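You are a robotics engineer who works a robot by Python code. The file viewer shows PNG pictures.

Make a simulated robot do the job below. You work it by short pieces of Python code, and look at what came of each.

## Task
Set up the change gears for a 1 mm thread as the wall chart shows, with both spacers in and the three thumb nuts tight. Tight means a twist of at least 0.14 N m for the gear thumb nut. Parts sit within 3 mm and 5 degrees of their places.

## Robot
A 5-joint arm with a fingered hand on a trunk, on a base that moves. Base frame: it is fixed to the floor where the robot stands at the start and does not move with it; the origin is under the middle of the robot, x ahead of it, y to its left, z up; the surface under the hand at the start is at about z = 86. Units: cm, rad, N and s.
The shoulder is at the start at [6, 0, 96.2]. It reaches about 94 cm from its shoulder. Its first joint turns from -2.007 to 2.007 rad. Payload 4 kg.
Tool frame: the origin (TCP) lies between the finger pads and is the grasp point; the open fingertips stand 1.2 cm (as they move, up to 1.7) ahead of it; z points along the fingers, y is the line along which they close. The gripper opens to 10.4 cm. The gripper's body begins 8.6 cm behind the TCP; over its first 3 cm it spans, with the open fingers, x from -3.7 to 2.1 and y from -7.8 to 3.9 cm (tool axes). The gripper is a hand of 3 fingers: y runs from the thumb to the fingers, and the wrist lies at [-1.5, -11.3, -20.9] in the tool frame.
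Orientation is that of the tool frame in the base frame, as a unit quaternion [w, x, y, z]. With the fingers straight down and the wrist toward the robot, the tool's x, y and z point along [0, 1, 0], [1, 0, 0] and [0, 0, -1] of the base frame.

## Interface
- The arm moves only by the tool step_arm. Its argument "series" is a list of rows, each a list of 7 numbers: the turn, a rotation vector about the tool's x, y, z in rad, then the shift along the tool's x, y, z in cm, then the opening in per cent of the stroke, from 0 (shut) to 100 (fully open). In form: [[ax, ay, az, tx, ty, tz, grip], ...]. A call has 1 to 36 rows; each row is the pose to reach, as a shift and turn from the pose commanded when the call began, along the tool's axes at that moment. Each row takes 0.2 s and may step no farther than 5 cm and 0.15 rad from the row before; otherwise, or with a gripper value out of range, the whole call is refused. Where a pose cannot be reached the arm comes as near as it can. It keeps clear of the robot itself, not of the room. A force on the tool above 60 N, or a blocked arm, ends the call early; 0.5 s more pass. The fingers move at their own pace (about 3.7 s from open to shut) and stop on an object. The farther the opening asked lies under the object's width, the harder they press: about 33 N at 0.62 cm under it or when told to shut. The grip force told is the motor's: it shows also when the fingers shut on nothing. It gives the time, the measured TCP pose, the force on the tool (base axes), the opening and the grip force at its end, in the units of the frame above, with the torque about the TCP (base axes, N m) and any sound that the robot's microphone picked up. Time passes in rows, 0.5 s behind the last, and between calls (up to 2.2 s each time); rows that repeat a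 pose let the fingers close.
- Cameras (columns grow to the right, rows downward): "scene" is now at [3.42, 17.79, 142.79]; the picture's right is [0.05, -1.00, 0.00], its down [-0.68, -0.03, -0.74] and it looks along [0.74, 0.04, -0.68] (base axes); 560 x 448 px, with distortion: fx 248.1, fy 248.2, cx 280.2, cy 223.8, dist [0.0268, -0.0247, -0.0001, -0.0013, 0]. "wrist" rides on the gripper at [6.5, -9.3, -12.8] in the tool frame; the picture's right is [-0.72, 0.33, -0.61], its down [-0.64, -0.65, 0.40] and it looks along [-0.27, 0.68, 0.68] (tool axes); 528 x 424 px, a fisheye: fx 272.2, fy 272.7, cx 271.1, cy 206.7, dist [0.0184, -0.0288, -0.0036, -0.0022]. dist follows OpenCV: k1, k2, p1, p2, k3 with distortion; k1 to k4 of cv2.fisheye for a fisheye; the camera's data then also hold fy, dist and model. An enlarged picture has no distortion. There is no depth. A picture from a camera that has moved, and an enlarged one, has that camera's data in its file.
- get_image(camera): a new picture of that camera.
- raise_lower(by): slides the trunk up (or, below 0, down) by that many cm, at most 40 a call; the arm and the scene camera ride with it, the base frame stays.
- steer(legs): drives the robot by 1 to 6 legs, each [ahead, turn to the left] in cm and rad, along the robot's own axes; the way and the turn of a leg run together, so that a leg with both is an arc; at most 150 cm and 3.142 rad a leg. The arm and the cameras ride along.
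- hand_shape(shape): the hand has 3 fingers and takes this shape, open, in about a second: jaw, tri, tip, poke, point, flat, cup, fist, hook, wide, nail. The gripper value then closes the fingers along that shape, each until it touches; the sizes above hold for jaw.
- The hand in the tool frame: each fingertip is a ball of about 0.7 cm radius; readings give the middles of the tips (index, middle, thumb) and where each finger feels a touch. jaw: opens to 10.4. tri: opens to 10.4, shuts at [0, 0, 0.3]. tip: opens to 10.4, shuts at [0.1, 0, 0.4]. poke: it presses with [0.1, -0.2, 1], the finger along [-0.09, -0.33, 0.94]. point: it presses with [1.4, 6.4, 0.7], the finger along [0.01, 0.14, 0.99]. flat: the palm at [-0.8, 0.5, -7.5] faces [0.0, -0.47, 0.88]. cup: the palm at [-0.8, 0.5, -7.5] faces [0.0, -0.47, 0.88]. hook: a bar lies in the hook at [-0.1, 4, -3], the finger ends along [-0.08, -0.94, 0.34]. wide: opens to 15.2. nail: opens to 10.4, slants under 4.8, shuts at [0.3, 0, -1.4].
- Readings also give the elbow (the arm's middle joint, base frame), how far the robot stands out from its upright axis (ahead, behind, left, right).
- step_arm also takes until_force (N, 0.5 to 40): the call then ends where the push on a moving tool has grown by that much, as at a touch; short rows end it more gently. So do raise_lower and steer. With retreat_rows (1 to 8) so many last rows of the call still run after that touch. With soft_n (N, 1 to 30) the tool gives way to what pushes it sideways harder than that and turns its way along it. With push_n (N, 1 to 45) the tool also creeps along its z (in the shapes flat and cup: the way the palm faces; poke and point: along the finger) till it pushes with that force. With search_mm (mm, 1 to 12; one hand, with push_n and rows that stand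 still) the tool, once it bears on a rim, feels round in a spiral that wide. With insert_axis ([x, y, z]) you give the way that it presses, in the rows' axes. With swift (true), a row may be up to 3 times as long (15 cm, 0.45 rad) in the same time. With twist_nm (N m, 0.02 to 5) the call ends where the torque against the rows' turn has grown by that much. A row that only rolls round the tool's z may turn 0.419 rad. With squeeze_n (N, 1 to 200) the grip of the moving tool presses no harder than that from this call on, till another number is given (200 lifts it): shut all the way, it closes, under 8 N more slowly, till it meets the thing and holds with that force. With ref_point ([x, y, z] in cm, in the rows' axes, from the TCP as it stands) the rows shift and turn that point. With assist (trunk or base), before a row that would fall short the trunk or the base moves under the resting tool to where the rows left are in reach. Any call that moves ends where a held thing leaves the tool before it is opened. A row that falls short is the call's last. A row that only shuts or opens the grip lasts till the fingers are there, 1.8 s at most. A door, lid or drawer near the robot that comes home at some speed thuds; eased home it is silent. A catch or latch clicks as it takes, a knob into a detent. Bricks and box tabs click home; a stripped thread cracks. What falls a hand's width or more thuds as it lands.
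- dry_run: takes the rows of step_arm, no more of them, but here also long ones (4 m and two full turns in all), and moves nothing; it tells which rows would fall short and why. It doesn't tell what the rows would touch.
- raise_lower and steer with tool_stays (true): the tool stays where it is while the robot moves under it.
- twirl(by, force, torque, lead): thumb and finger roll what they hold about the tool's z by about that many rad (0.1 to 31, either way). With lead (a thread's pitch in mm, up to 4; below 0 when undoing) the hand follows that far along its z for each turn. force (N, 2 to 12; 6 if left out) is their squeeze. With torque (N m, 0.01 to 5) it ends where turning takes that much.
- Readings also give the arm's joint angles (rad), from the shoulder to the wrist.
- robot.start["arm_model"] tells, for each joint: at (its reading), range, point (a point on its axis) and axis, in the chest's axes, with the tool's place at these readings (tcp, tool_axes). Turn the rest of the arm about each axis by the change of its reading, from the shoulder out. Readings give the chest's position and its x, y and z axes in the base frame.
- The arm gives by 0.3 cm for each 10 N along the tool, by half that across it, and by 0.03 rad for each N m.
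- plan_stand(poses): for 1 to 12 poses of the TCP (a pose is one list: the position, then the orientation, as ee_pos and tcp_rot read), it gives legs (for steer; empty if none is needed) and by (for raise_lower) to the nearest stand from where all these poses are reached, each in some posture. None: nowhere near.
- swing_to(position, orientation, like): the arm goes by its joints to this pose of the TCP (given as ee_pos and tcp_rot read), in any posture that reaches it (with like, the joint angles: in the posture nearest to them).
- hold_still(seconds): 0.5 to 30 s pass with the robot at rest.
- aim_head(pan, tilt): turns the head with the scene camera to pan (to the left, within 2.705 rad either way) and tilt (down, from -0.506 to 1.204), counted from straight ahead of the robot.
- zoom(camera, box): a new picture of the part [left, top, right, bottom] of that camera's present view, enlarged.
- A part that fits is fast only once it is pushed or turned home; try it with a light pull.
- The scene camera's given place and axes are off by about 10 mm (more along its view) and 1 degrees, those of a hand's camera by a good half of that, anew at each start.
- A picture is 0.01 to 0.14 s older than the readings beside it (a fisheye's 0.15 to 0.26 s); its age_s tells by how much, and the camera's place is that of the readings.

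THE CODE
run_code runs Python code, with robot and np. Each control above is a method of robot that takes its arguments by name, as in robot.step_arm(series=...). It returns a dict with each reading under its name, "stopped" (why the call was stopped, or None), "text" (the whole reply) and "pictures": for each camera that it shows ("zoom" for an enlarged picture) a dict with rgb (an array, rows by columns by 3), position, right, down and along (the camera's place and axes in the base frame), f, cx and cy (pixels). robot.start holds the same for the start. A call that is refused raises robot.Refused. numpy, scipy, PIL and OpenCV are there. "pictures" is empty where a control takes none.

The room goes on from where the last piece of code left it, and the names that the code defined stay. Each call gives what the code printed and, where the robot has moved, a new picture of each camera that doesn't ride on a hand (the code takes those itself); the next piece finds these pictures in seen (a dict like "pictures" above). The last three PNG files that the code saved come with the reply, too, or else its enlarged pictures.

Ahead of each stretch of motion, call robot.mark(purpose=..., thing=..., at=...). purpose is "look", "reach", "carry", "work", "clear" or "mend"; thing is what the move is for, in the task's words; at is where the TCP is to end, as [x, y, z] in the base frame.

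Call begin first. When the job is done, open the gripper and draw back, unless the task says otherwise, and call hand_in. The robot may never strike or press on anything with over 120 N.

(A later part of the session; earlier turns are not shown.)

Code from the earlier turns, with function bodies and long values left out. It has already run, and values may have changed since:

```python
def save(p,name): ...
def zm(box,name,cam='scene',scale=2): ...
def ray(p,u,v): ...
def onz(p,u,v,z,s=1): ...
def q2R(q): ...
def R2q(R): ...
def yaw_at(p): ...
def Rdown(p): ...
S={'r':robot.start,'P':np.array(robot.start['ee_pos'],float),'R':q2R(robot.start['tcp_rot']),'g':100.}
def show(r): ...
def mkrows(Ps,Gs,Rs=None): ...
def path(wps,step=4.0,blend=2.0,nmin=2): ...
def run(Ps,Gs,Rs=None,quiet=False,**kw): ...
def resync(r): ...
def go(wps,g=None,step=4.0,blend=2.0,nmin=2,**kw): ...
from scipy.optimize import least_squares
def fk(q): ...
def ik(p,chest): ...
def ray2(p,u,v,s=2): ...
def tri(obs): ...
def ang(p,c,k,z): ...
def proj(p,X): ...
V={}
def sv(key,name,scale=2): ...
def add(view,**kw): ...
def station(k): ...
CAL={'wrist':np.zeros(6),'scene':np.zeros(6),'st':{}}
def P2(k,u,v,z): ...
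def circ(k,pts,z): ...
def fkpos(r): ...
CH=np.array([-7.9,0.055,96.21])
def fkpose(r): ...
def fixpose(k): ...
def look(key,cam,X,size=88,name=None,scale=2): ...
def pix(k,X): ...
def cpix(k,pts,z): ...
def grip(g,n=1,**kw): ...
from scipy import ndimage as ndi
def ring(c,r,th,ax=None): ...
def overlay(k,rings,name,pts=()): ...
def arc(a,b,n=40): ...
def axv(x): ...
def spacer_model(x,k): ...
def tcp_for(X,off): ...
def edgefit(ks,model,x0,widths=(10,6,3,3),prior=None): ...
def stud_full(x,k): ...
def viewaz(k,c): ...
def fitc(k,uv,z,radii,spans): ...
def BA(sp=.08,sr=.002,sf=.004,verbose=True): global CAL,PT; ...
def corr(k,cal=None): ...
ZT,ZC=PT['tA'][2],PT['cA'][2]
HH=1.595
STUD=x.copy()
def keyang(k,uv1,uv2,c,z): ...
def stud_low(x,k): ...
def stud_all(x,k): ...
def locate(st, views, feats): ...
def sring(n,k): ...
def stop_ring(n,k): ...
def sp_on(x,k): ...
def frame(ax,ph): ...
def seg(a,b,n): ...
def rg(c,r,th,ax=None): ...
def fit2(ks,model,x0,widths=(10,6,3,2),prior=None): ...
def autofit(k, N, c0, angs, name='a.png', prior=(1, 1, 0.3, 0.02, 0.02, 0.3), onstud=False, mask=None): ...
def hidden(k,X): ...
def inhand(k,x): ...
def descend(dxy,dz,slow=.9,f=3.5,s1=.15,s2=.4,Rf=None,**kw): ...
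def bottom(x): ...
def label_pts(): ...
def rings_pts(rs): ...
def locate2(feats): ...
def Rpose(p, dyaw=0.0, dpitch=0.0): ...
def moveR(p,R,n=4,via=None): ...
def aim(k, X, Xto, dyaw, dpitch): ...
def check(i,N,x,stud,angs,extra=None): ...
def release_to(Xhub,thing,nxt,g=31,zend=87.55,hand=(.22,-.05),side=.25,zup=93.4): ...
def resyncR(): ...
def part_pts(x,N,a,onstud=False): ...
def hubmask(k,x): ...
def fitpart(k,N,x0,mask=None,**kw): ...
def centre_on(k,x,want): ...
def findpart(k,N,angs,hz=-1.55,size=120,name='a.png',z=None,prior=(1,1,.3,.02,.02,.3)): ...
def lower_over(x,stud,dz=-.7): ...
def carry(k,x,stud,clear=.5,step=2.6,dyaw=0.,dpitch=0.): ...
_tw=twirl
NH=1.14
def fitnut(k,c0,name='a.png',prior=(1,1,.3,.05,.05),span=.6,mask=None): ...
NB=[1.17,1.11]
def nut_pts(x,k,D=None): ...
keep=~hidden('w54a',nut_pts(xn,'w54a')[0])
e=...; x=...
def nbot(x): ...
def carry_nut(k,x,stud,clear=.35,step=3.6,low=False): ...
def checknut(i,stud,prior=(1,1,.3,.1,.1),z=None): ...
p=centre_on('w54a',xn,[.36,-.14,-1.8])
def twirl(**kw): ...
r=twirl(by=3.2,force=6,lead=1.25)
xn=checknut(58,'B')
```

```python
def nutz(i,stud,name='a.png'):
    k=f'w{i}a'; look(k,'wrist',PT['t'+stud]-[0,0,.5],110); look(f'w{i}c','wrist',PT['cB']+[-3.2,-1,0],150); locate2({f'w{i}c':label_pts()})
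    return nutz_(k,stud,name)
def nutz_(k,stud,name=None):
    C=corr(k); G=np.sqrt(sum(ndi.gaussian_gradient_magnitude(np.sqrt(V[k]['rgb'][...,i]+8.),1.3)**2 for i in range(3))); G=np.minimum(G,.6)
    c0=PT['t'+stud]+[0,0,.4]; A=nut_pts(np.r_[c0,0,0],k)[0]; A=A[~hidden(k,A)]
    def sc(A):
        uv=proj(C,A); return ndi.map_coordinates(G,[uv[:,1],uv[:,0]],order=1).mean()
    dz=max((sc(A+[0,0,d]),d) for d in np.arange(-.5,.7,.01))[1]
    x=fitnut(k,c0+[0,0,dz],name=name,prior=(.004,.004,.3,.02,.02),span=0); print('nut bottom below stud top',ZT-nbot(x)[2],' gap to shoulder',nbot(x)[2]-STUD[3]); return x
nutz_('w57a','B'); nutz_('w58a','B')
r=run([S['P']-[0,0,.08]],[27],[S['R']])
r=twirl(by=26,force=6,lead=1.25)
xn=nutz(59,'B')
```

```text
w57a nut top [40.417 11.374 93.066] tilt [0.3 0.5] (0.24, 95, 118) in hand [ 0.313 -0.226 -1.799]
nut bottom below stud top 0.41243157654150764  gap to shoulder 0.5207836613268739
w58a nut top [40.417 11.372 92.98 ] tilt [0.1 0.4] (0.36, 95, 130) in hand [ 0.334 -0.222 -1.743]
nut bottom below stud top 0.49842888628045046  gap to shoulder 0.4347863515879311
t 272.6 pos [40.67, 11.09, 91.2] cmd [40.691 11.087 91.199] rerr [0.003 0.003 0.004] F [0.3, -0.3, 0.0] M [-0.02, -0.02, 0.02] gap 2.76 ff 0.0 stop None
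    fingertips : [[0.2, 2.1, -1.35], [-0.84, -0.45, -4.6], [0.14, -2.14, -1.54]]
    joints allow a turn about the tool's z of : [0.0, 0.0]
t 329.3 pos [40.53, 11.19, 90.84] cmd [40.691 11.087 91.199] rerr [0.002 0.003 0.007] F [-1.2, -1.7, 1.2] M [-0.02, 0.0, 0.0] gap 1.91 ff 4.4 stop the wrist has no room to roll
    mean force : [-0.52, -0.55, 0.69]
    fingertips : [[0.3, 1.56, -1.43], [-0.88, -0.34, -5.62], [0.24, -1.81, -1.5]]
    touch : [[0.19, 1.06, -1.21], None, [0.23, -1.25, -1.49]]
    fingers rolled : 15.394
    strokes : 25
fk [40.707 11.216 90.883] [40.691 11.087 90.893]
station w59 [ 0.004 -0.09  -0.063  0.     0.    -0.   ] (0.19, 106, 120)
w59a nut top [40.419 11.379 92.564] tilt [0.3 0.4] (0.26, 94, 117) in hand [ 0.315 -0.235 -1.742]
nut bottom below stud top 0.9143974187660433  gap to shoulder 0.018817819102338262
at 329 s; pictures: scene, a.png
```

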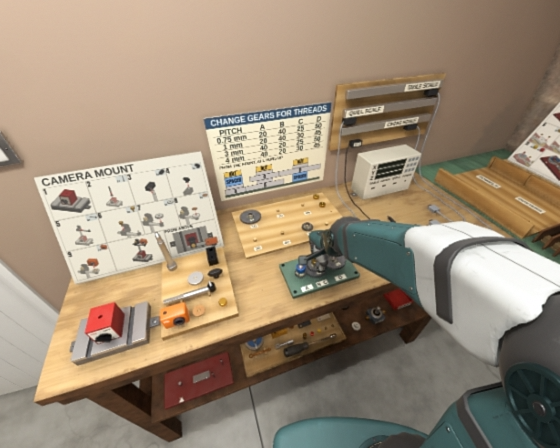

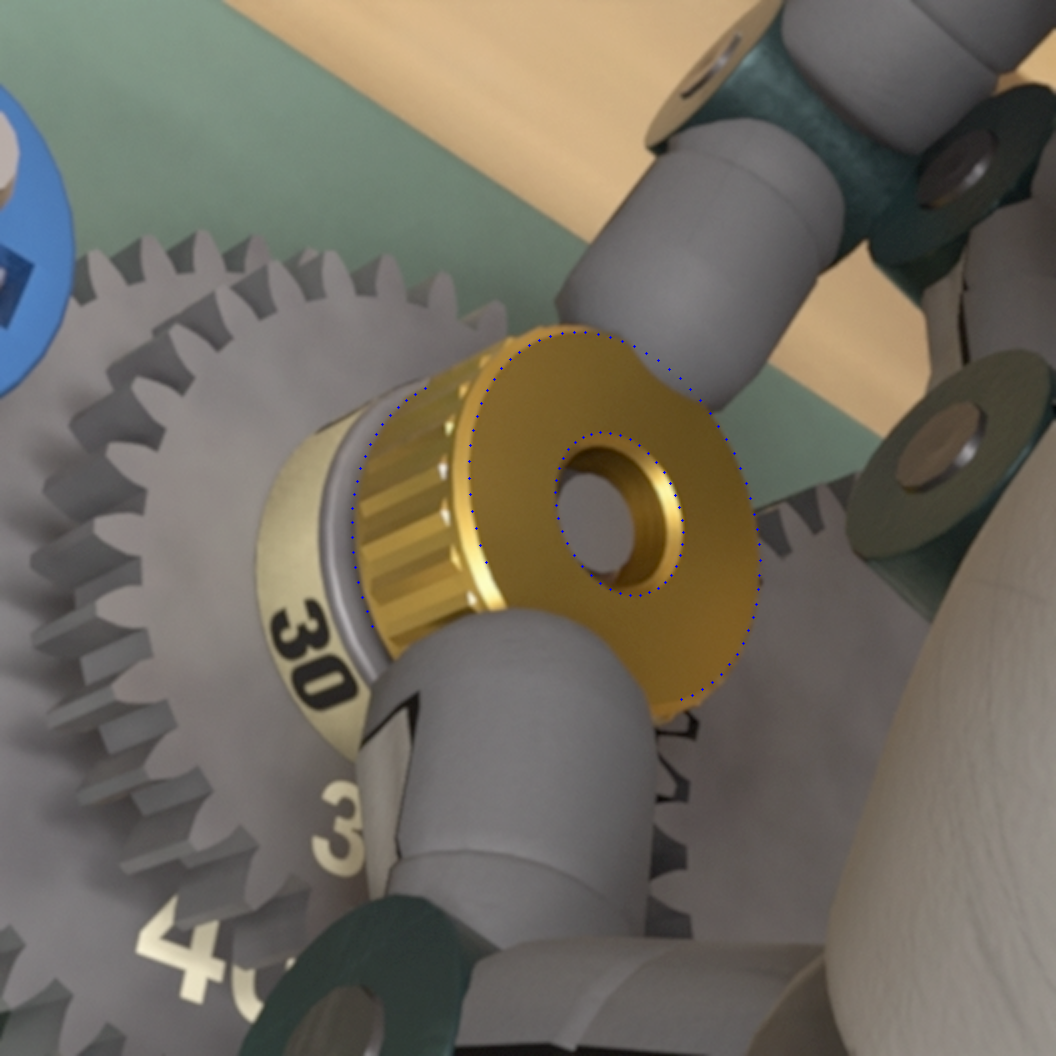

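```python
def Rpinch(X,c,dyaw):
    # pose with tool point c at X, the pinch line level and turned by dyaw (deg, CCW) from the plain downward pose
    p0=tcp_for(X,c); a=yaw_at(p0)+np.radians(dyaw); n=np.array([-np.sin(a),np.cos(a),0])
    def f(x):
        P,R,_=fk([x[0],x[1],0,x[2],0,x[3],x[4]]); return np.r_[P+CH+R@c-X,30*R[2,1],30*(R[:,1]@n)]
    x=least_squares(f,[-.2,0,2.2,.3,-np.radians(dyaw)/.8]).x; P,R,_=fk([x[0],x[1],0,x[2],0,x[3],x[4]]); U,_,Wt=np.linalg.svd(R); R=U@Wt
    return X-R@c,R,x
CP=np.array([.22,-.12,-1.35])
def turn_rows(a0,a1,n):
    X=S['P']+S['R']@CP; P0,R0,_=Rpinch(X,CP,a0); E=R0.T@S['R']; out=[Rpinch(X,CP,a) for a in np.linspace(a0,a1,n+1)[1:]]
    Rs=[o[1]@E for o in out]; return [X-R@CP for R in Rs],Rs,out[-1][2]
def nut_torque(r):
    R=q2R(r['tcp_rot']); F=np.array(r.get('mean force',r['contact_force'])); return r['moment'][2]-np.cross(R@CP/100,F)[2]
def yaw_now(r):
    P,R=fkpose(r); X=P+R@CP; return np.degrees(np.arctan2(R[1,1],R[0,1])-yaw_at(tcp_for(X,CP)))
Ps,Rs,q=turn_rows(0,-18,18); print(q,Ps[-1]); print(robot.dry_run(series=mkrows(Ps,[0]*18,Rs))['text'])
robot.mark(purpose='work',thing='thumb nut on the middle stud, tighten it',at=[float(v) for v in S['P']])
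r=grip(0,2,squeeze_n=24); Y0=yaw_now(r); XN=S['P']+S['R']@CP
r=run(Ps,[0]*18,Rs,twist_nm=.19); print('yaw',yaw_now(r)-Y0,'torque',nut_torque(r))
look('w60a','wrist',PT['tB']-[0,0,.5],110,'a.png')
```

```text
[-0.199 -0.069  2.321  0.21   0.371] [40.654 11.357 90.878]
every row is in reach
fingertips at the last pose, as now bent (base frame): [[42.2, 11.2, 92.3], [40.1, 9.3, 96.1], [38.8, 11.4, 92.4]]
t 330.2 pos [40.63, 11.16, 90.93] cmd [40.691 11.087 90.893] rerr [-0.     0.003  0.003] F [0.5, -1.4, 1.4] M [0.0, -0.01, 0.02] gap 1.69 ff 20.8 stop None
    mean force : [-0.9, -1.58, 1.16]
    fingertips : [[0.25, 1.5, -1.34], [-0.92, -0.15, -5.75], [0.24, -1.81, -1.5]]
    touch : [[0.21, 1.1, -0.88], None, [0.25, -1.37, -1.11]]
    joints allow a turn about the tool's z of : [0.0, 0.0]
t 336.9 pos [40.68, 11.61, 91.05] cmd [40.68 11.61 91.05] rerr [-0.038  0.231  0.322] F [2.9, -10.8, -0.5] M [0.08, -0.06, 0.18] gap 1.68 ff 24.1 stop stopped in row 18: the torque grew by the amount asked; the commanded pose is now the measured one
    fingertips : [[0.26, 1.57, -1.22], [-0.87, -0.22, -5.94], [0.05, -1.76, -1.51]]
    touch : [[-0.09, 1.07, -0.8], None, [-0.12, -1.17, -1.04]]
    joints allow a turn about the tool's z of : [0.0, 0.0]
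    stopped in row 18 : the torque grew by the amount asked; the commanded pose is now the measured one
yaw -17.950360516951744 torque 0.16355414413125863
at 337 s; pictures: scene, a.png
```

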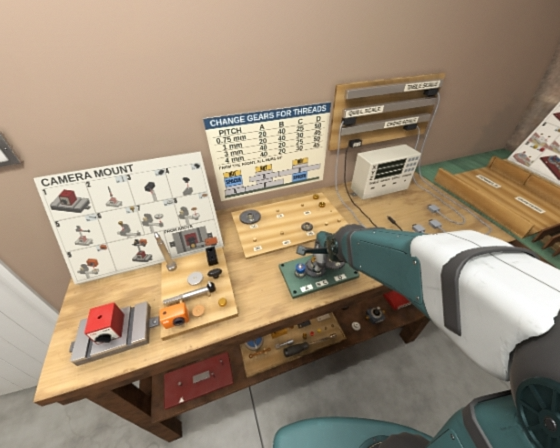

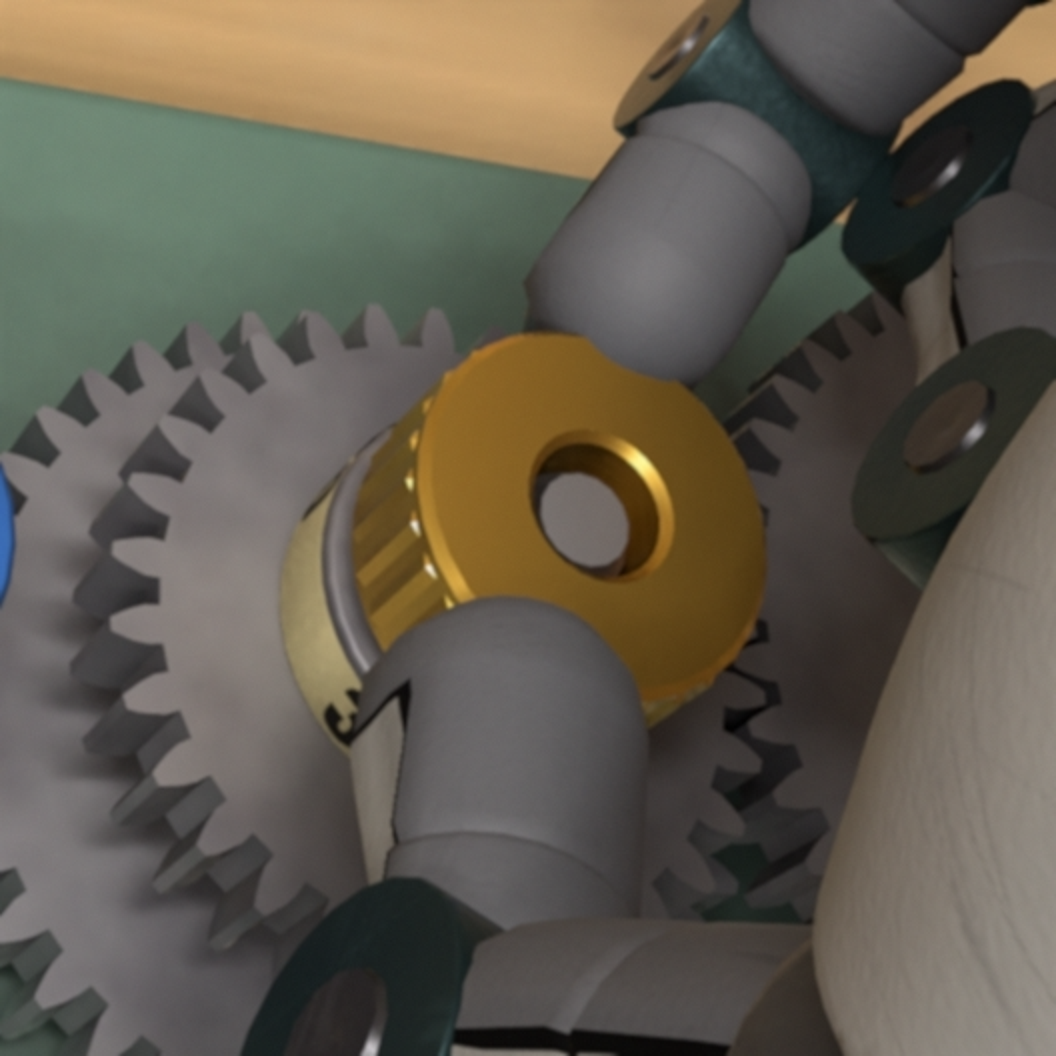

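```python
def sync_fk():
    r=S['r']; P,R=fkpose(r); S['P']=P; S['R']=R
def turn_more(da,n,shift=(0,0,0)):
    X=S['P']+S['R']@CP; a0=np.degrees(np.arctan2(S['R'][1,1],S['R'][0,1])-yaw_at(tcp_for(X,CP)))
    out=[Rpinch(X+np.array(shift)*(i+1)/n,CP,a0+da*(i+1)/n) for i in range(n)]
    return [o[0] for o in out],[o[1] for o in out]
def torque_mean(stud,n=3):
    T=[]
    for _ in range(n):
        r=robot.hold_still(seconds=.5); S['r']=r; P=(fkpose(r)[0]+r['ee_pos'])/2; F=np.array(r['mean force'])
        T.append(r['moment'][2]-np.cross((PT['t'+stud]+[.08,-.02,0]-P)/100,F)[2])
    print('F',F,'torques',np.round(T,3),'mean',np.mean(T).round(3)); return np.mean(T)
print(fkpose(r)[0]); sync_fk()
Ps,Rs=turn_more(-7,7,(.04,-.2,0))
r=run(Ps,[0]*7,Rs,twist_nm=.12,squeeze_n=27); print('yaw',yaw_now(r)-Y0,fkpose(r)[0])
torque_mean('B')
look('w61a','wrist',PT['tB']-[0,0,.5],110,'a.png')
```

```text
[40.64  11.678 91.009]
t 338.7 pos [40.73, 11.59, 91.03] cmd [40.72  11.599 91.027] rerr [-0.072  0.326  0.437] F [2.1, -1.0, -0.7] M [-0.03, -0.04, 0.19] gap 1.68 ff 27.2 stop None
    fingertips : [[0.41, 1.57, -1.22], [-0.87, -0.22, -5.94], [0.42, -1.83, -1.54]]
    touch : [[0.11, 1.11, -0.77], None, [0.22, -1.22, -0.86]]
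    joints allow a turn about the tool's z of : [0.0, 0.0]
yaw -24.752469438488074 [40.675 11.66  91.004]
F [4.23 2.47 0.03] torques [0.235 0.188 0.143] mean 0.189
at 340 s; pictures: scene, a.png
```

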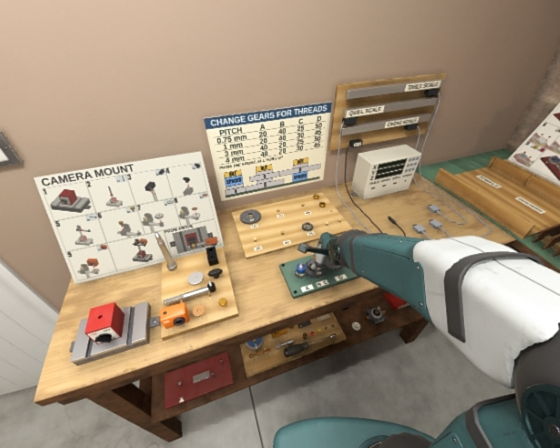

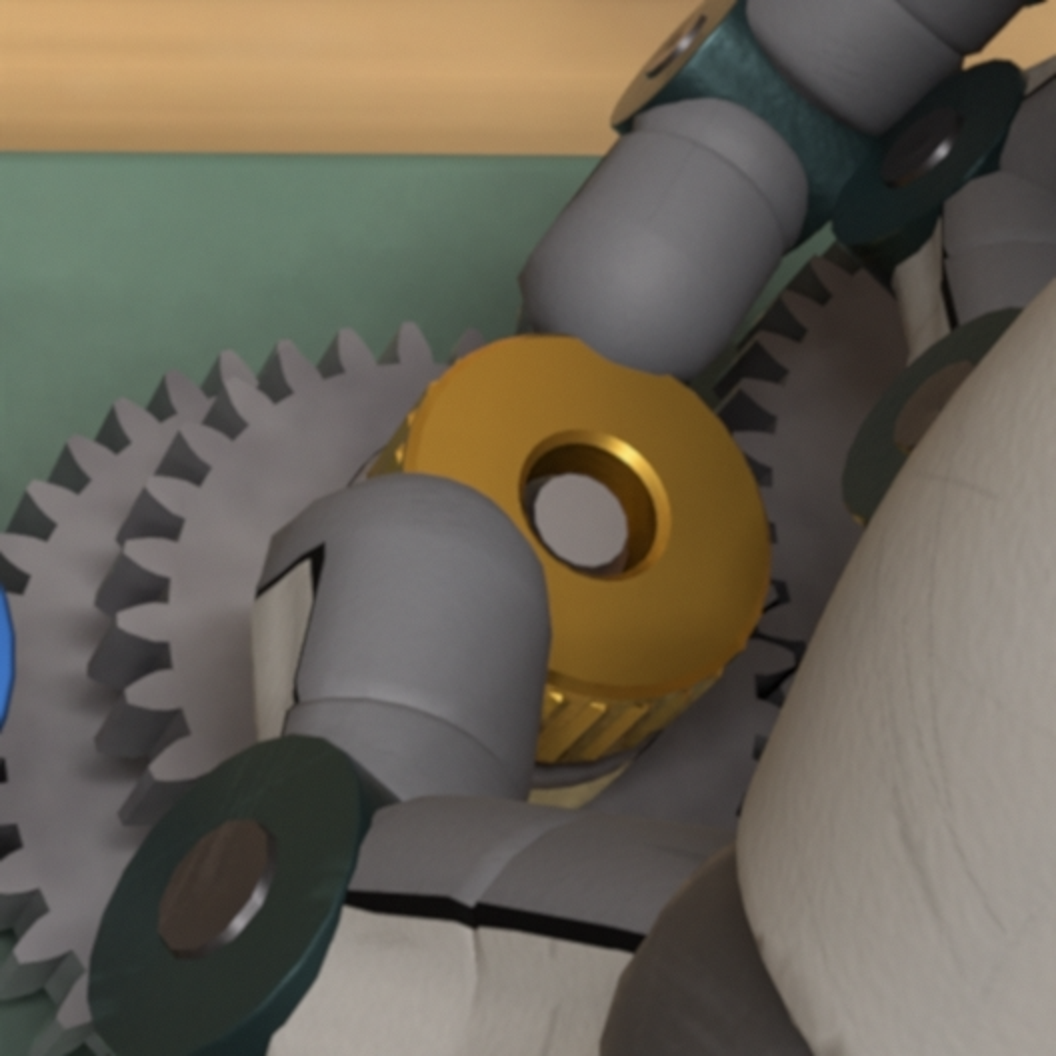

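```python
print(S['r']['fingertips'],S['r'].get('touch'))
robot.mark(purpose='clear',thing='thumb nut on the middle stud',at=[float(S['P'][0]),float(S['P'][1]),94.])
r=grip(30,2,squeeze_n=7); print(fkpose(r)[0])
look('w62a','wrist',PT['tB']-[0,0,.5],110,'a.png'); look('s62a','scene',PT['nn3'],70,'b.png')
```

```text
[[0.31, 1.5, -1.32], [-0.87, -0.22, -5.94], [0.85, -1.62, -1.51]] [[-0.11, 1.0, -0.76], None, [0.61, -1.19, -0.86]]
t 341.9 pos [40.77, 11.68, 91.05] cmd [40.72  11.599 91.027] rerr [-0.073  0.326  0.439] F [0.1, 0.3, -0.3] M [-0.03, 0.01, 0.01] gap 3.17 ff 0.1 stop None
    mean force : [0.23, -0.64, 0.71]
    fingertips : [[0.19, 2.31, -1.46], [-0.89, -0.35, -4.81], [0.18, -2.33, -1.45]]
    joints allow a turn about the tool's z of : [0.0, 0.0]
[40.848 11.694 91.044]
at 342 s; pictures: scene, a.png, b.png
```

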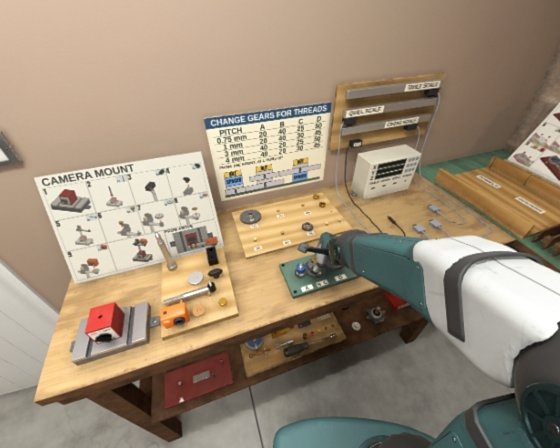

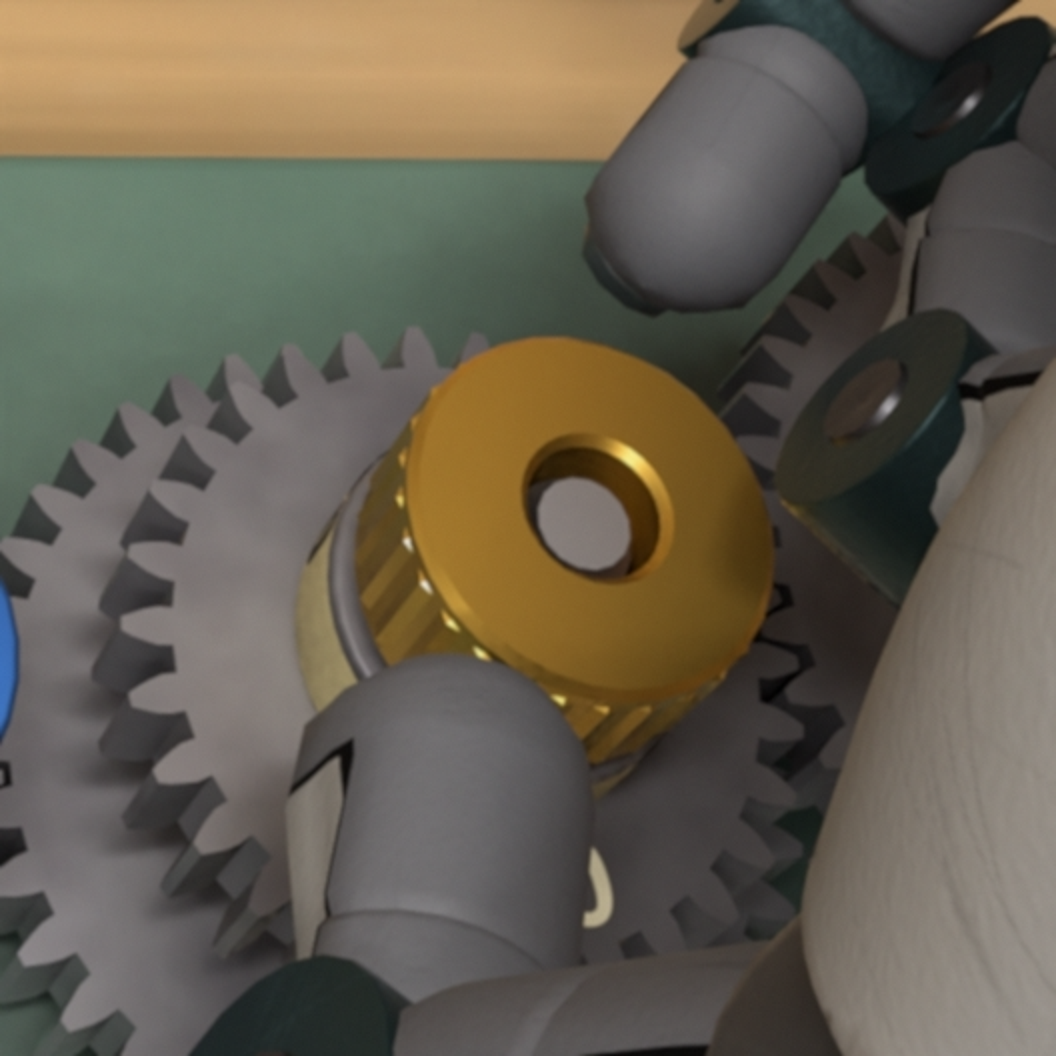

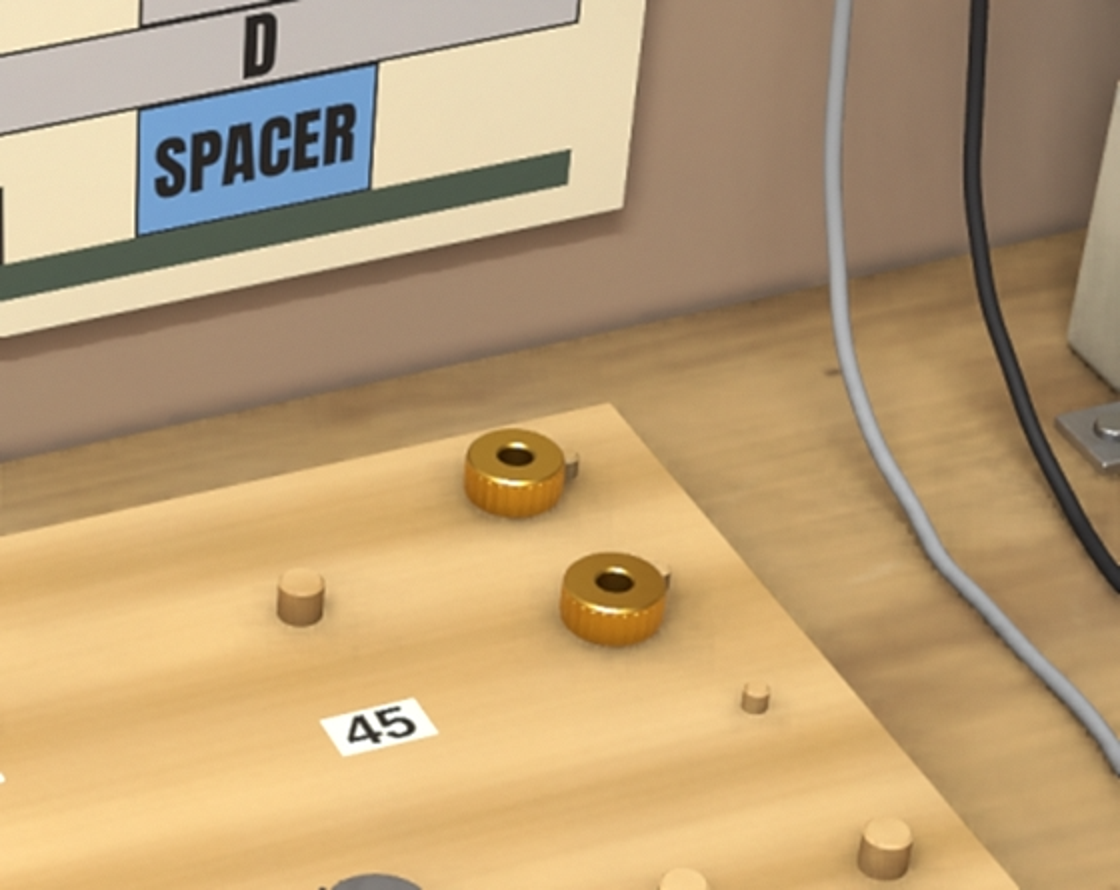

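```python
def knurl(k,stud,pts):
    x=fitnut(k,np.r_[PT['t'+stud][:2],92.56],name=None,prior=(1,1,.05,.01,.01),span=.4)
    a=[np.degrees(np.arctan2(*(P2(k,u,v,x[2]-.1)-x[:3])[1::-1]))%360 for u,v in pts]; print(np.round(a,1),np.round(np.mod(a,15),1))
knurl('w59a','B',[(449,427),(443,468),(444,515),(471,598)])
knurl('w60a','B',[(415,440),(410,481),(414,525),(428,568)])
knurl('w62a','B',[(404,457),(400,498),(408,542),(426,585),(451,623),(481,654),(560,700),(602,709)])
knurl('w61a','B',[(553,697),(596,706),(637,704)])
for k in ('w59a','w62a'): fitpart(k,30,[*PT['tB'][:2],ZC+2*HH,0,0,np.radians(-62.8)],onstud=True,widths=(8,5,3,2),prior=(.2,.2,.2,.02,.02,.3))
```

```text
w59a nut top [40.454 11.365 92.527] tilt [-0.   0.4] (0.33, 95, 117) in hand [ 0.295 -0.204 -1.705]
[115.  127.1 139.9 162.2] [10.   7.1  4.9 12.2]
w60a nut top [40.436 11.518 92.625] tilt [-0.4  0.5] (0.26, 96, 110) in hand [ 0.2   -0.188 -1.613]
[ 97.1 110.  122.8 135.1] [7.1 5.  2.8 0.1]
w62a nut top [40.48  11.429 92.673] tilt [-0.5  0.5] (0.35, 99, 120) in hand [ 0.214 -0.306 -1.649]
[ 91.8 104.7 117.7 130.6 142.7 153.9 178.2 190.3] [ 1.8 14.7 12.7 10.6  7.7  3.9 13.2 10.3]
w61a nut top [40.484 11.346 92.613] tilt [-0.4  0.4] (0.46, 39, 48) in hand [ 0.122 -0.255 -1.588]
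[177.2 189.4 201.5] [12.2  9.4  6.5]
w59a N 30 c [40.438 11.392 91.299] tilt deg [-0.1 -0. ] key -62.9 (0.18, 122, 153) in hand [ 0.321 -0.211 -0.477]
w62a N 30 c [40.437 11.45  91.44 ] tilt deg [-0.  -0.9] key -63.4 (0.24, 92, 135) in hand [-0.178 -0.351 -0.48 ]
at 342 s; pictures: none, as the robot has not moved
```

```python
def leave_nut_to(Xn,thing,zend=86.9,zmid=None,g=30):
    r=S['r']; S['P']=(fkpose(r)[0]+r['ee_pos'])/2; S['R']=fkpose(r)[1]; a0=yaw_now(r)
    X0=S['P']+S['R']@CP; tg=tcp_for([*Xn[:2],zend],np.array([.38,-.1,0])); X1=tg+Rdown(tg)@CP
    P0=S['P'].copy(); S['P']=X0; Xs=path([X0+[0,0,3.2],X1+[0,0,4. if zmid is None else zmid],X1],3.6,[1.4,2.5]); S['P']=P0
    out=[Rpinch(X,CP,a0*max(0,1-(i+1)/9)) for i,X in enumerate(Xs)]; Ps=[o[0] for o in out]; Rs=[o[1] for o in out]
    t=robot.dry_run(series=mkrows(Ps,[g]*len(Ps),Rs))['text']; print(t.split('\n')[0],'min elbow',min(o[2][2] for o in out))
    if not t.startswith('every'): return None
    robot.mark(purpose='reach',thing=thing,at=[float(tg[0]),float(tg[1]),86.5])
    return run(Ps,[g]*len(Ps),Rs)
r=leave_nut_to(PT['nn3'],'second thumb nut')
look('w63a','wrist',PT['nn3']-[0,0,.4],110); xn=fitnut('w63a',PT['nn3'],prior=(1,1,.3,.005,.005))
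```

```text
every row is in reach min elbow 1.0316536358757433
t 345.7 pos [71.59, 6.54, 86.86] cmd [71.685  6.895 86.9  ] rerr [-0.     0.003  0.003] F [-0.1, -0.8, 0.0] M [0.0, -0.03, 0.0] gap 3.11 ff 0.0 stop None
    fingertips : [[0.19, 2.31, -1.46], [-0.86, -0.38, -4.75], [0.18, -2.33, -1.45]]
    joints allow a turn about the tool's z of : [0.0, 0.0]
w63a nut top [71.7    7.381 88.157] tilt [ 0.  -0.1] (0.19, 126, 142) in hand [ 0.815  0.126 -1.317]
at 346 s; pictures: scene, a.png
```

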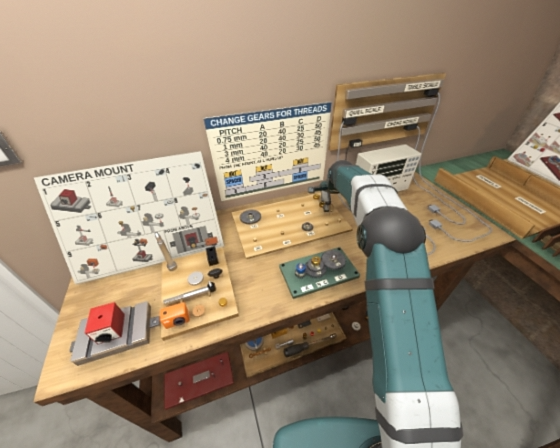

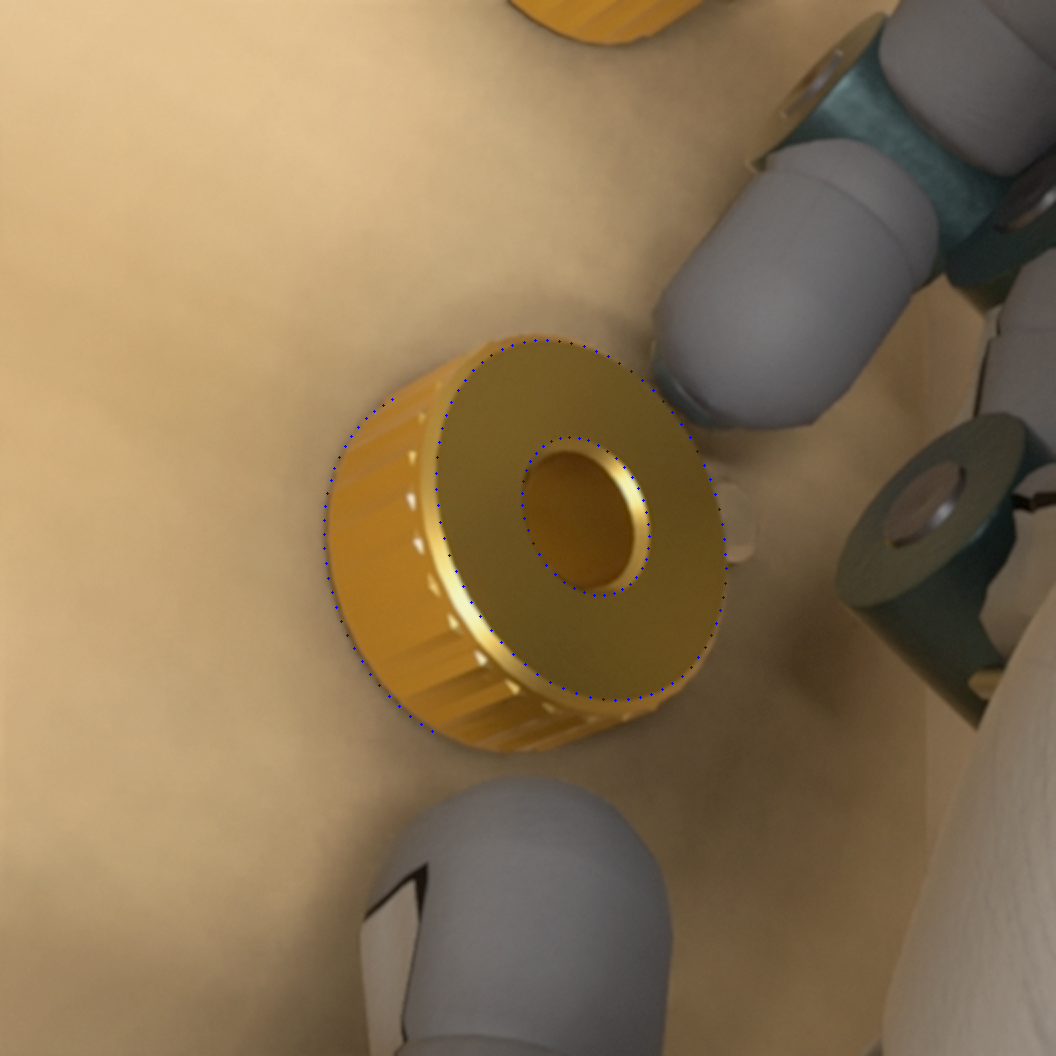

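```python
def resyncP():
    r=S['r']; S['P']=(fkpose(r)[0]+r['ee_pos'])/2
resyncP()
print('peg',inhand('w63a',P2('w63a',728,522,87.55)))
p=centre_on('w63a',xn,[.33,-.14,-1.76]); print(p)
r=run([np.r_[p[:2],S['P'][2]-.1],(np.r_[p[:2],S['P'][2]]+p*2)/3,p,p,p,p],[30,30,30,0,0,0],squeeze_n=7)
look('w64a','wrist',PT['nn3']-[0,0,.4],110); xn=fitnut('w64a',xn[:3],name='b.png')
if r['finger_gap']>1.75 and r['finger_gap']<2.1:
    robot.mark(purpose='carry',thing='thumb nut onto stud D',at=[42.8,5.95,91.35])
    r=carry_nut('w64a',xn,'D'); xn=checknut(65,'D')
```

```text
peg [-0.494  1.361 -0.712]
[71.84   7.054 86.407]
t 347.9 pos [71.75, 7.04, 86.62] cmd [71.84   7.054 86.407] rerr [-0.     0.006  0.006] F [-0.1, -0.6, 0.6] M [0.03, -0.02, -0.03] gap 1.79 ff 7.1 stop None
    mean force : [-0.01, 0.26, 0.08]
    fingertips : [[0.32, 1.63, -1.34], [-0.84, -0.4, -5.49], [0.25, -1.79, -1.45]]
    touch : [[0.19, 1.14, -1.26], None, [0.28, -1.3, -1.42]]
    joints allow a turn about the tool's z of : [0.0, 0.0]
w64a nut top [71.591  7.437 88.4  ] tilt [0.9 0.4] (0.28, 93, 118) in hand [ 0.348 -0.195 -1.789]
t 351.3 pos [42.7, 6.04, 91.92] cmd [42.84   5.909 92.04 ] rerr [-0.     0.003  0.005] F [0.0, 0.2, 0.3] M [-0.03, 0.01, 0.01] gap 1.78 ff 7.0 stop None
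    fingertips : [[0.32, 1.63, -1.34], [-0.74, -0.29, -5.87], [0.25, -1.79, -1.45]]
    touch : [[0.2, 1.1, -1.24], None, [0.31, -1.14, -1.39]]
    joints allow a turn about the tool's z of : [0.0, 0.0]
station w65 [ 0.001 -0.01  -0.014 -0.     0.    -0.   ] (0.17, 91, 120)
w65a nut top [42.606  6.303 93.751] tilt [ 1.4 -0.1] (0.3, 105, 119) in hand [ 0.324 -0.144 -1.731]
nut bottom rel stud top [-0.016  0.082  0.272]
at 351 s; pictures: scene, b.png, a.png
```

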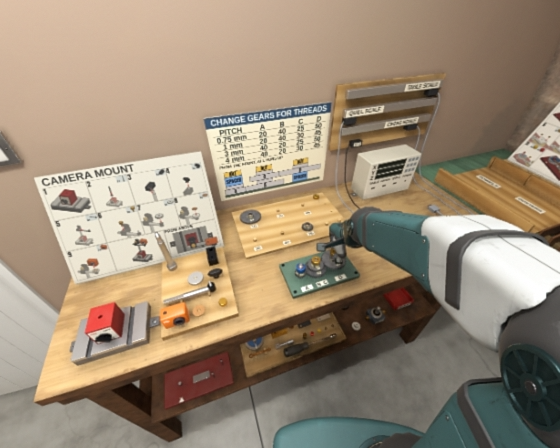

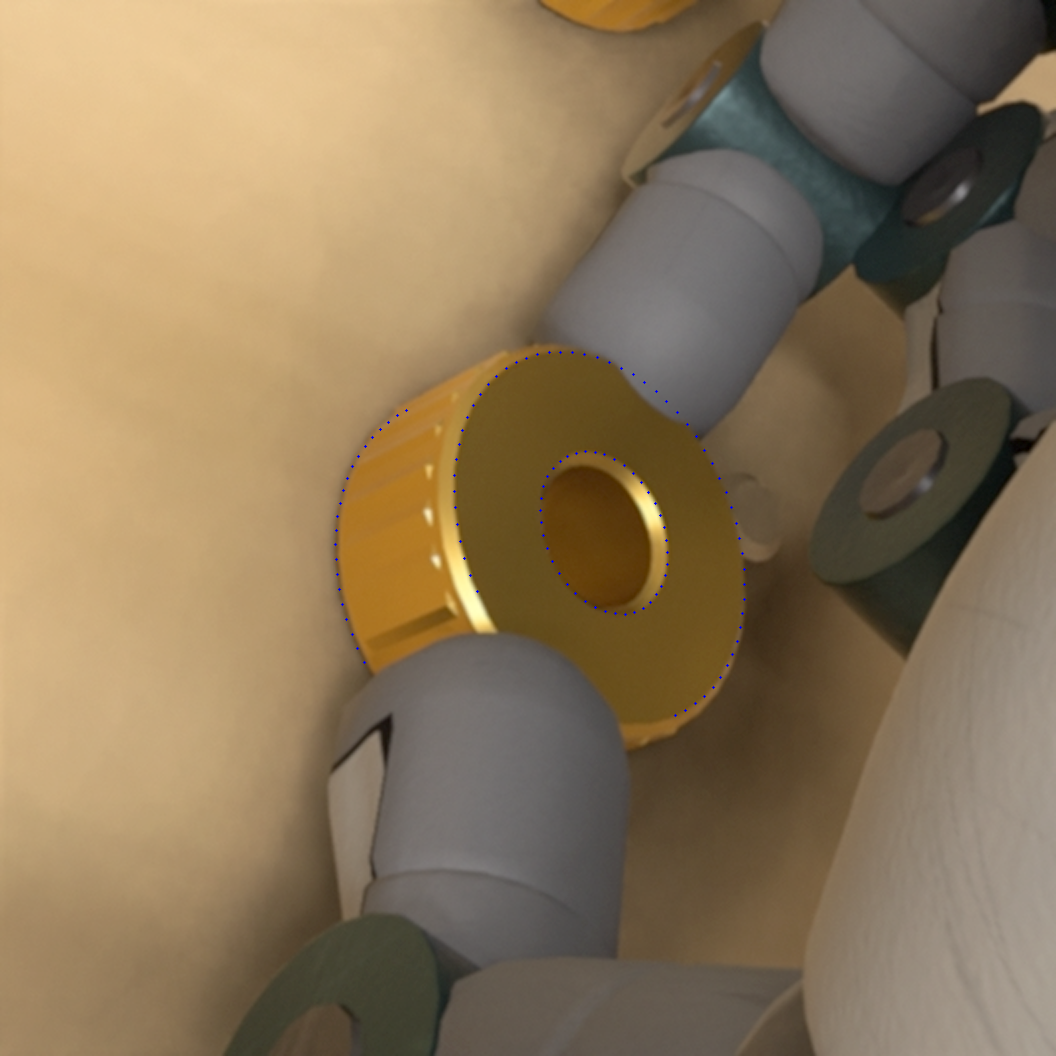

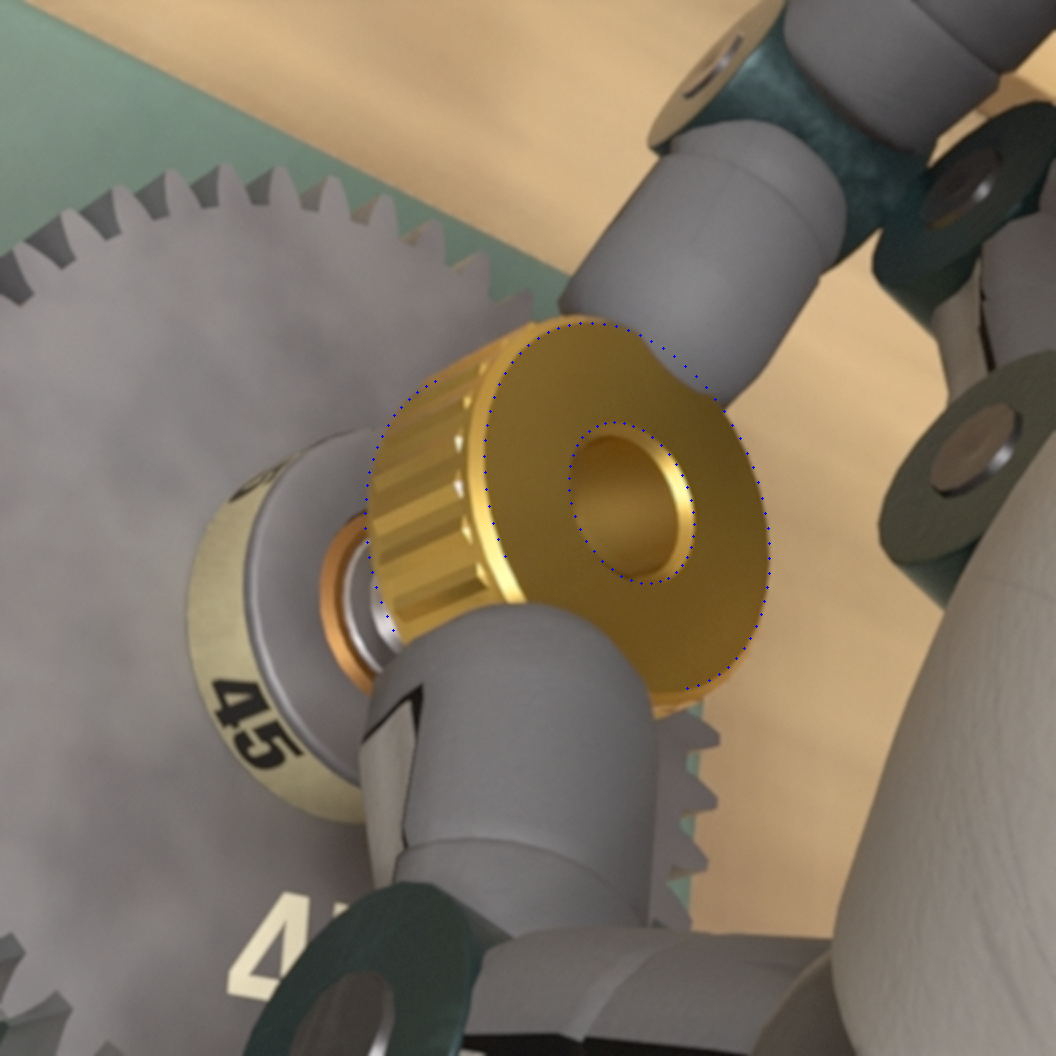

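```python
r=descend([.04,-.115],.85,slow=.85,f=2.5,s1=.085)
xn=checknut(66,'D'); b=nbot(xn)-PT['tD']
if b[2]<-.3 and np.linalg.norm(b[:2])<.12 and np.degrees(np.linalg.norm(xn[3:5]))<3:
    robot.mark(purpose='work',thing='thumb nut on stud D, screw it down',at=[float(S['P'][0]),float(S['P'][1]),float(S['P'][2]-.5)])
    r=twirl(by=3.2,force=6,lead=1.25)
    xn=nutz(67,'D','b.png')
```

```text
t 354.1 pos [42.77, 5.9, 91.26] cmd [42.88   5.794 91.252] rerr [0.003 0.003 0.005] F [1.5, -2.3, -0.3] M [0.05, -0.04, 0.01] gap 1.73 ff 6.8 stop stopped in row 10: the force on the tool changed by as much as was asked; the commanded pose now lies on the row's line, as far along as the tool got
    fingertips : [[0.32, 1.63, -1.34], [-0.81, -0.21, -5.94], [0.32, -1.72, -1.38]]
    touch : [[0.26, 1.08, -1.17], None, [0.3, -1.25, -1.44]]
    joints allow a turn about the tool's z of : [0.0, 0.0]
    stopped in row 10 : the force on the tool changed by as much as was asked; the commanded pose now lies on the row's line, as far along as the tool got
fk [42.889  5.978 91.323] went 0.788283123367421
station w66 [-0.026 -0.083 -0.057 -0.    -0.    -0.   ] (0.19, 86, 120)
w66a nut top [42.654  6.187 92.981] tilt [-0.1  0.4] (0.26, 99, 110) in hand [ 0.318 -0.183 -1.713]
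nut bottom rel stud top [ 0.063 -0.045 -0.498]
t 368.8 pos [42.75, 5.88, 91.22] cmd [42.88   5.794 91.252] rerr [0.003 0.003 0.004] F [-0.1, -0.1, -0.3] M [0.03, -0.01, 0.02] gap 2.48 ff 0.0 stop None
    fingertips : [[0.73, 1.99, -1.28], [-0.9, -0.15, -5.12], [-0.06, -2.0, -1.4]]
    fingers rolled : 3.176
    strokes : 7
fk [42.853  5.974 91.262] [42.88   5.794 91.188]
station w67 [-0.051 -0.045 -0.062 -0.    -0.     0.   ] (0.19, 85, 120)
w67a nut top [42.59   6.216 92.969] tilt [-0.3 -0. ] (0.4, 99, 126) in hand [ 0.313 -0.187 -1.768]
nut bottom below stud top 0.5096211756550133  gap to shoulder 0.42359406221336826
at 369 s; pictures: scene, a.png, b.png
```

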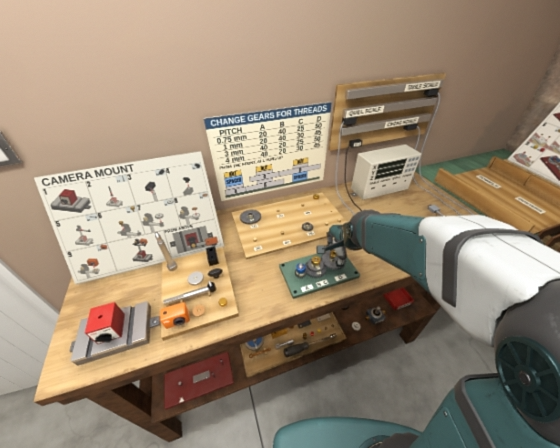

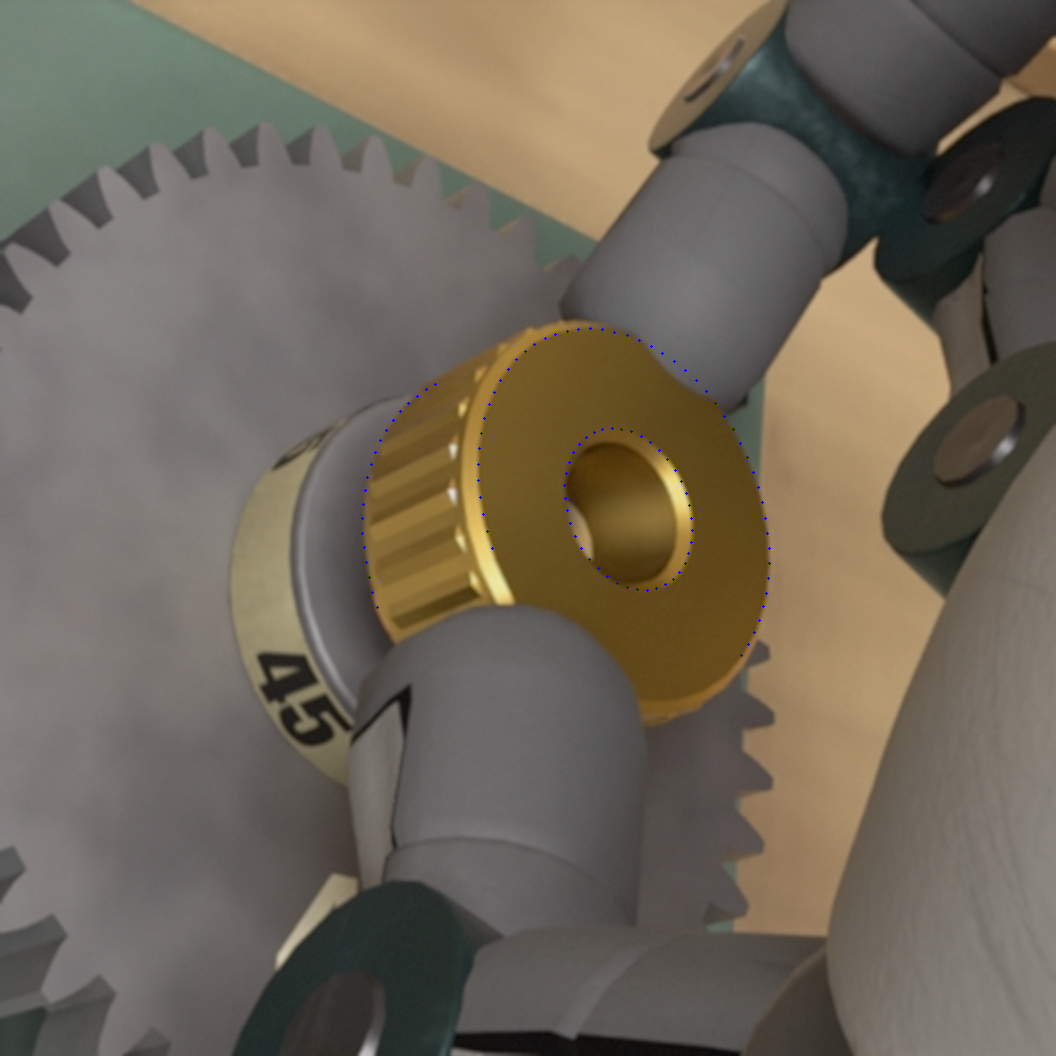

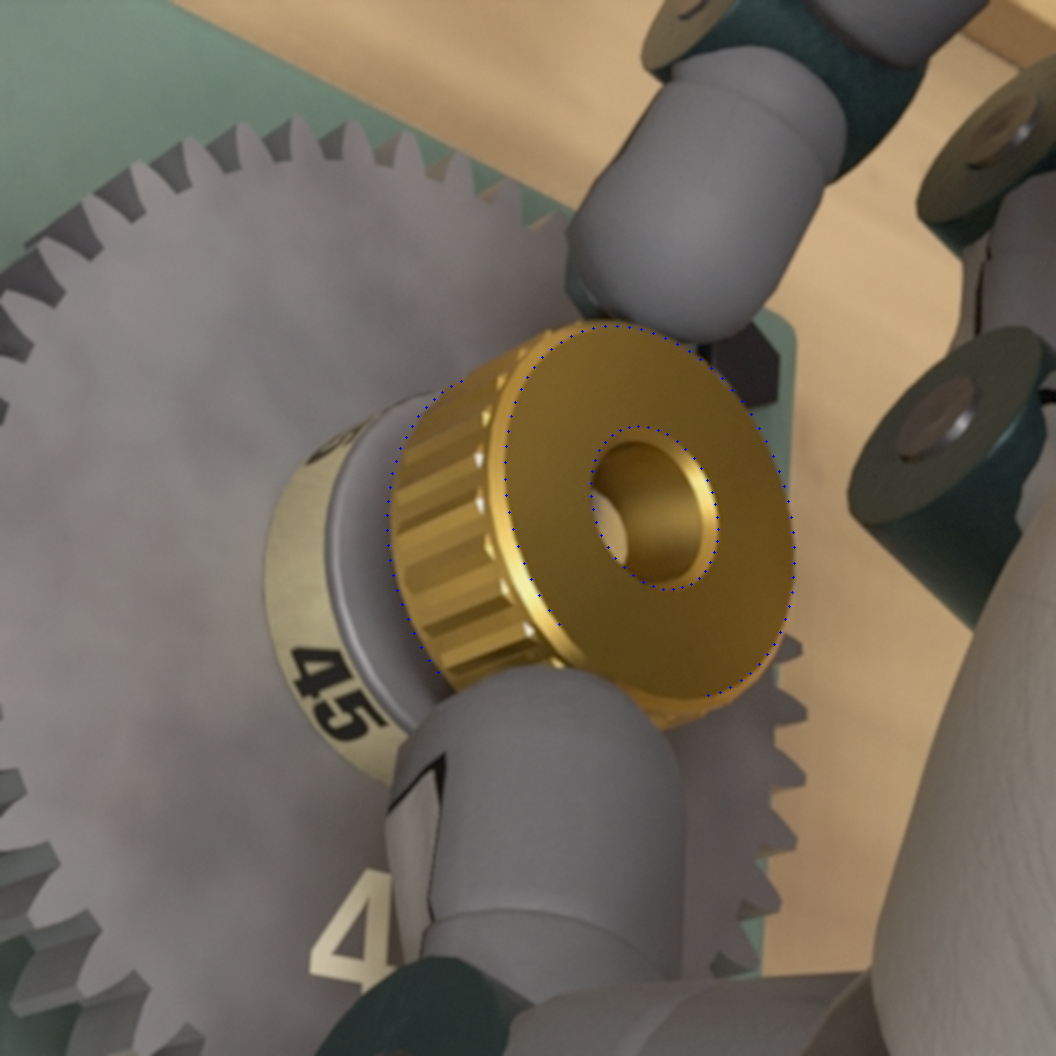

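```python
r=run([S['P']-[0,0,.08]],[27],[S['R']])
r=twirl(by=26,force=6,lead=1.25)
xn=nutz(68,'D')
```

```text
t 369.3 pos [42.76, 5.99, 91.23] cmd [42.88   5.794 91.108] rerr [0.003 0.003 0.007] F [-0.8, 0.2, -0.5] M [0.02, 0.03, -0.03] gap 2.75 ff 0.0 stop None
    fingertips : [[0.19, 2.05, -1.29], [-0.95, -0.26, -4.67], [0.23, -2.22, -1.53]]
    joints allow a turn about the tool's z of : [0.0, 0.0]
t 425.9 pos [42.77, 5.9, 90.89] cmd [42.88   5.794 91.108] rerr [0.003 0.003 0.005] F [-0.1, -3.5, 0.8] M [0.02, -0.01, 0.02] gap 1.83 ff 8.5 stop the wrist has no room to roll
    mean force : [0.27, -1.91, 0.44]
    fingertips : [[0.28, 1.62, -1.34], [-0.8, -0.29, -5.78], [0.19, -1.83, -1.51]]
    touch : [[0.24, 1.13, -1.08], None, [0.15, -1.27, -1.35]]
    fingers rolled : 15.481
    strokes : 25
fk [42.839  5.966 90.938] [42.88   5.794 90.8  ]
station w68 [-0.024 -0.096 -0.079  0.     0.    -0.   ] (0.17, 84, 120)
w68a nut top [42.595  6.225 92.564] tilt [-0.   0.3] (0.25, 90, 118) in hand [ 0.379 -0.188 -1.705]
nut bottom below stud top 0.9147672617943527  gap to shoulder 0.018447976074028816
at 426 s; pictures: scene, a.png
```

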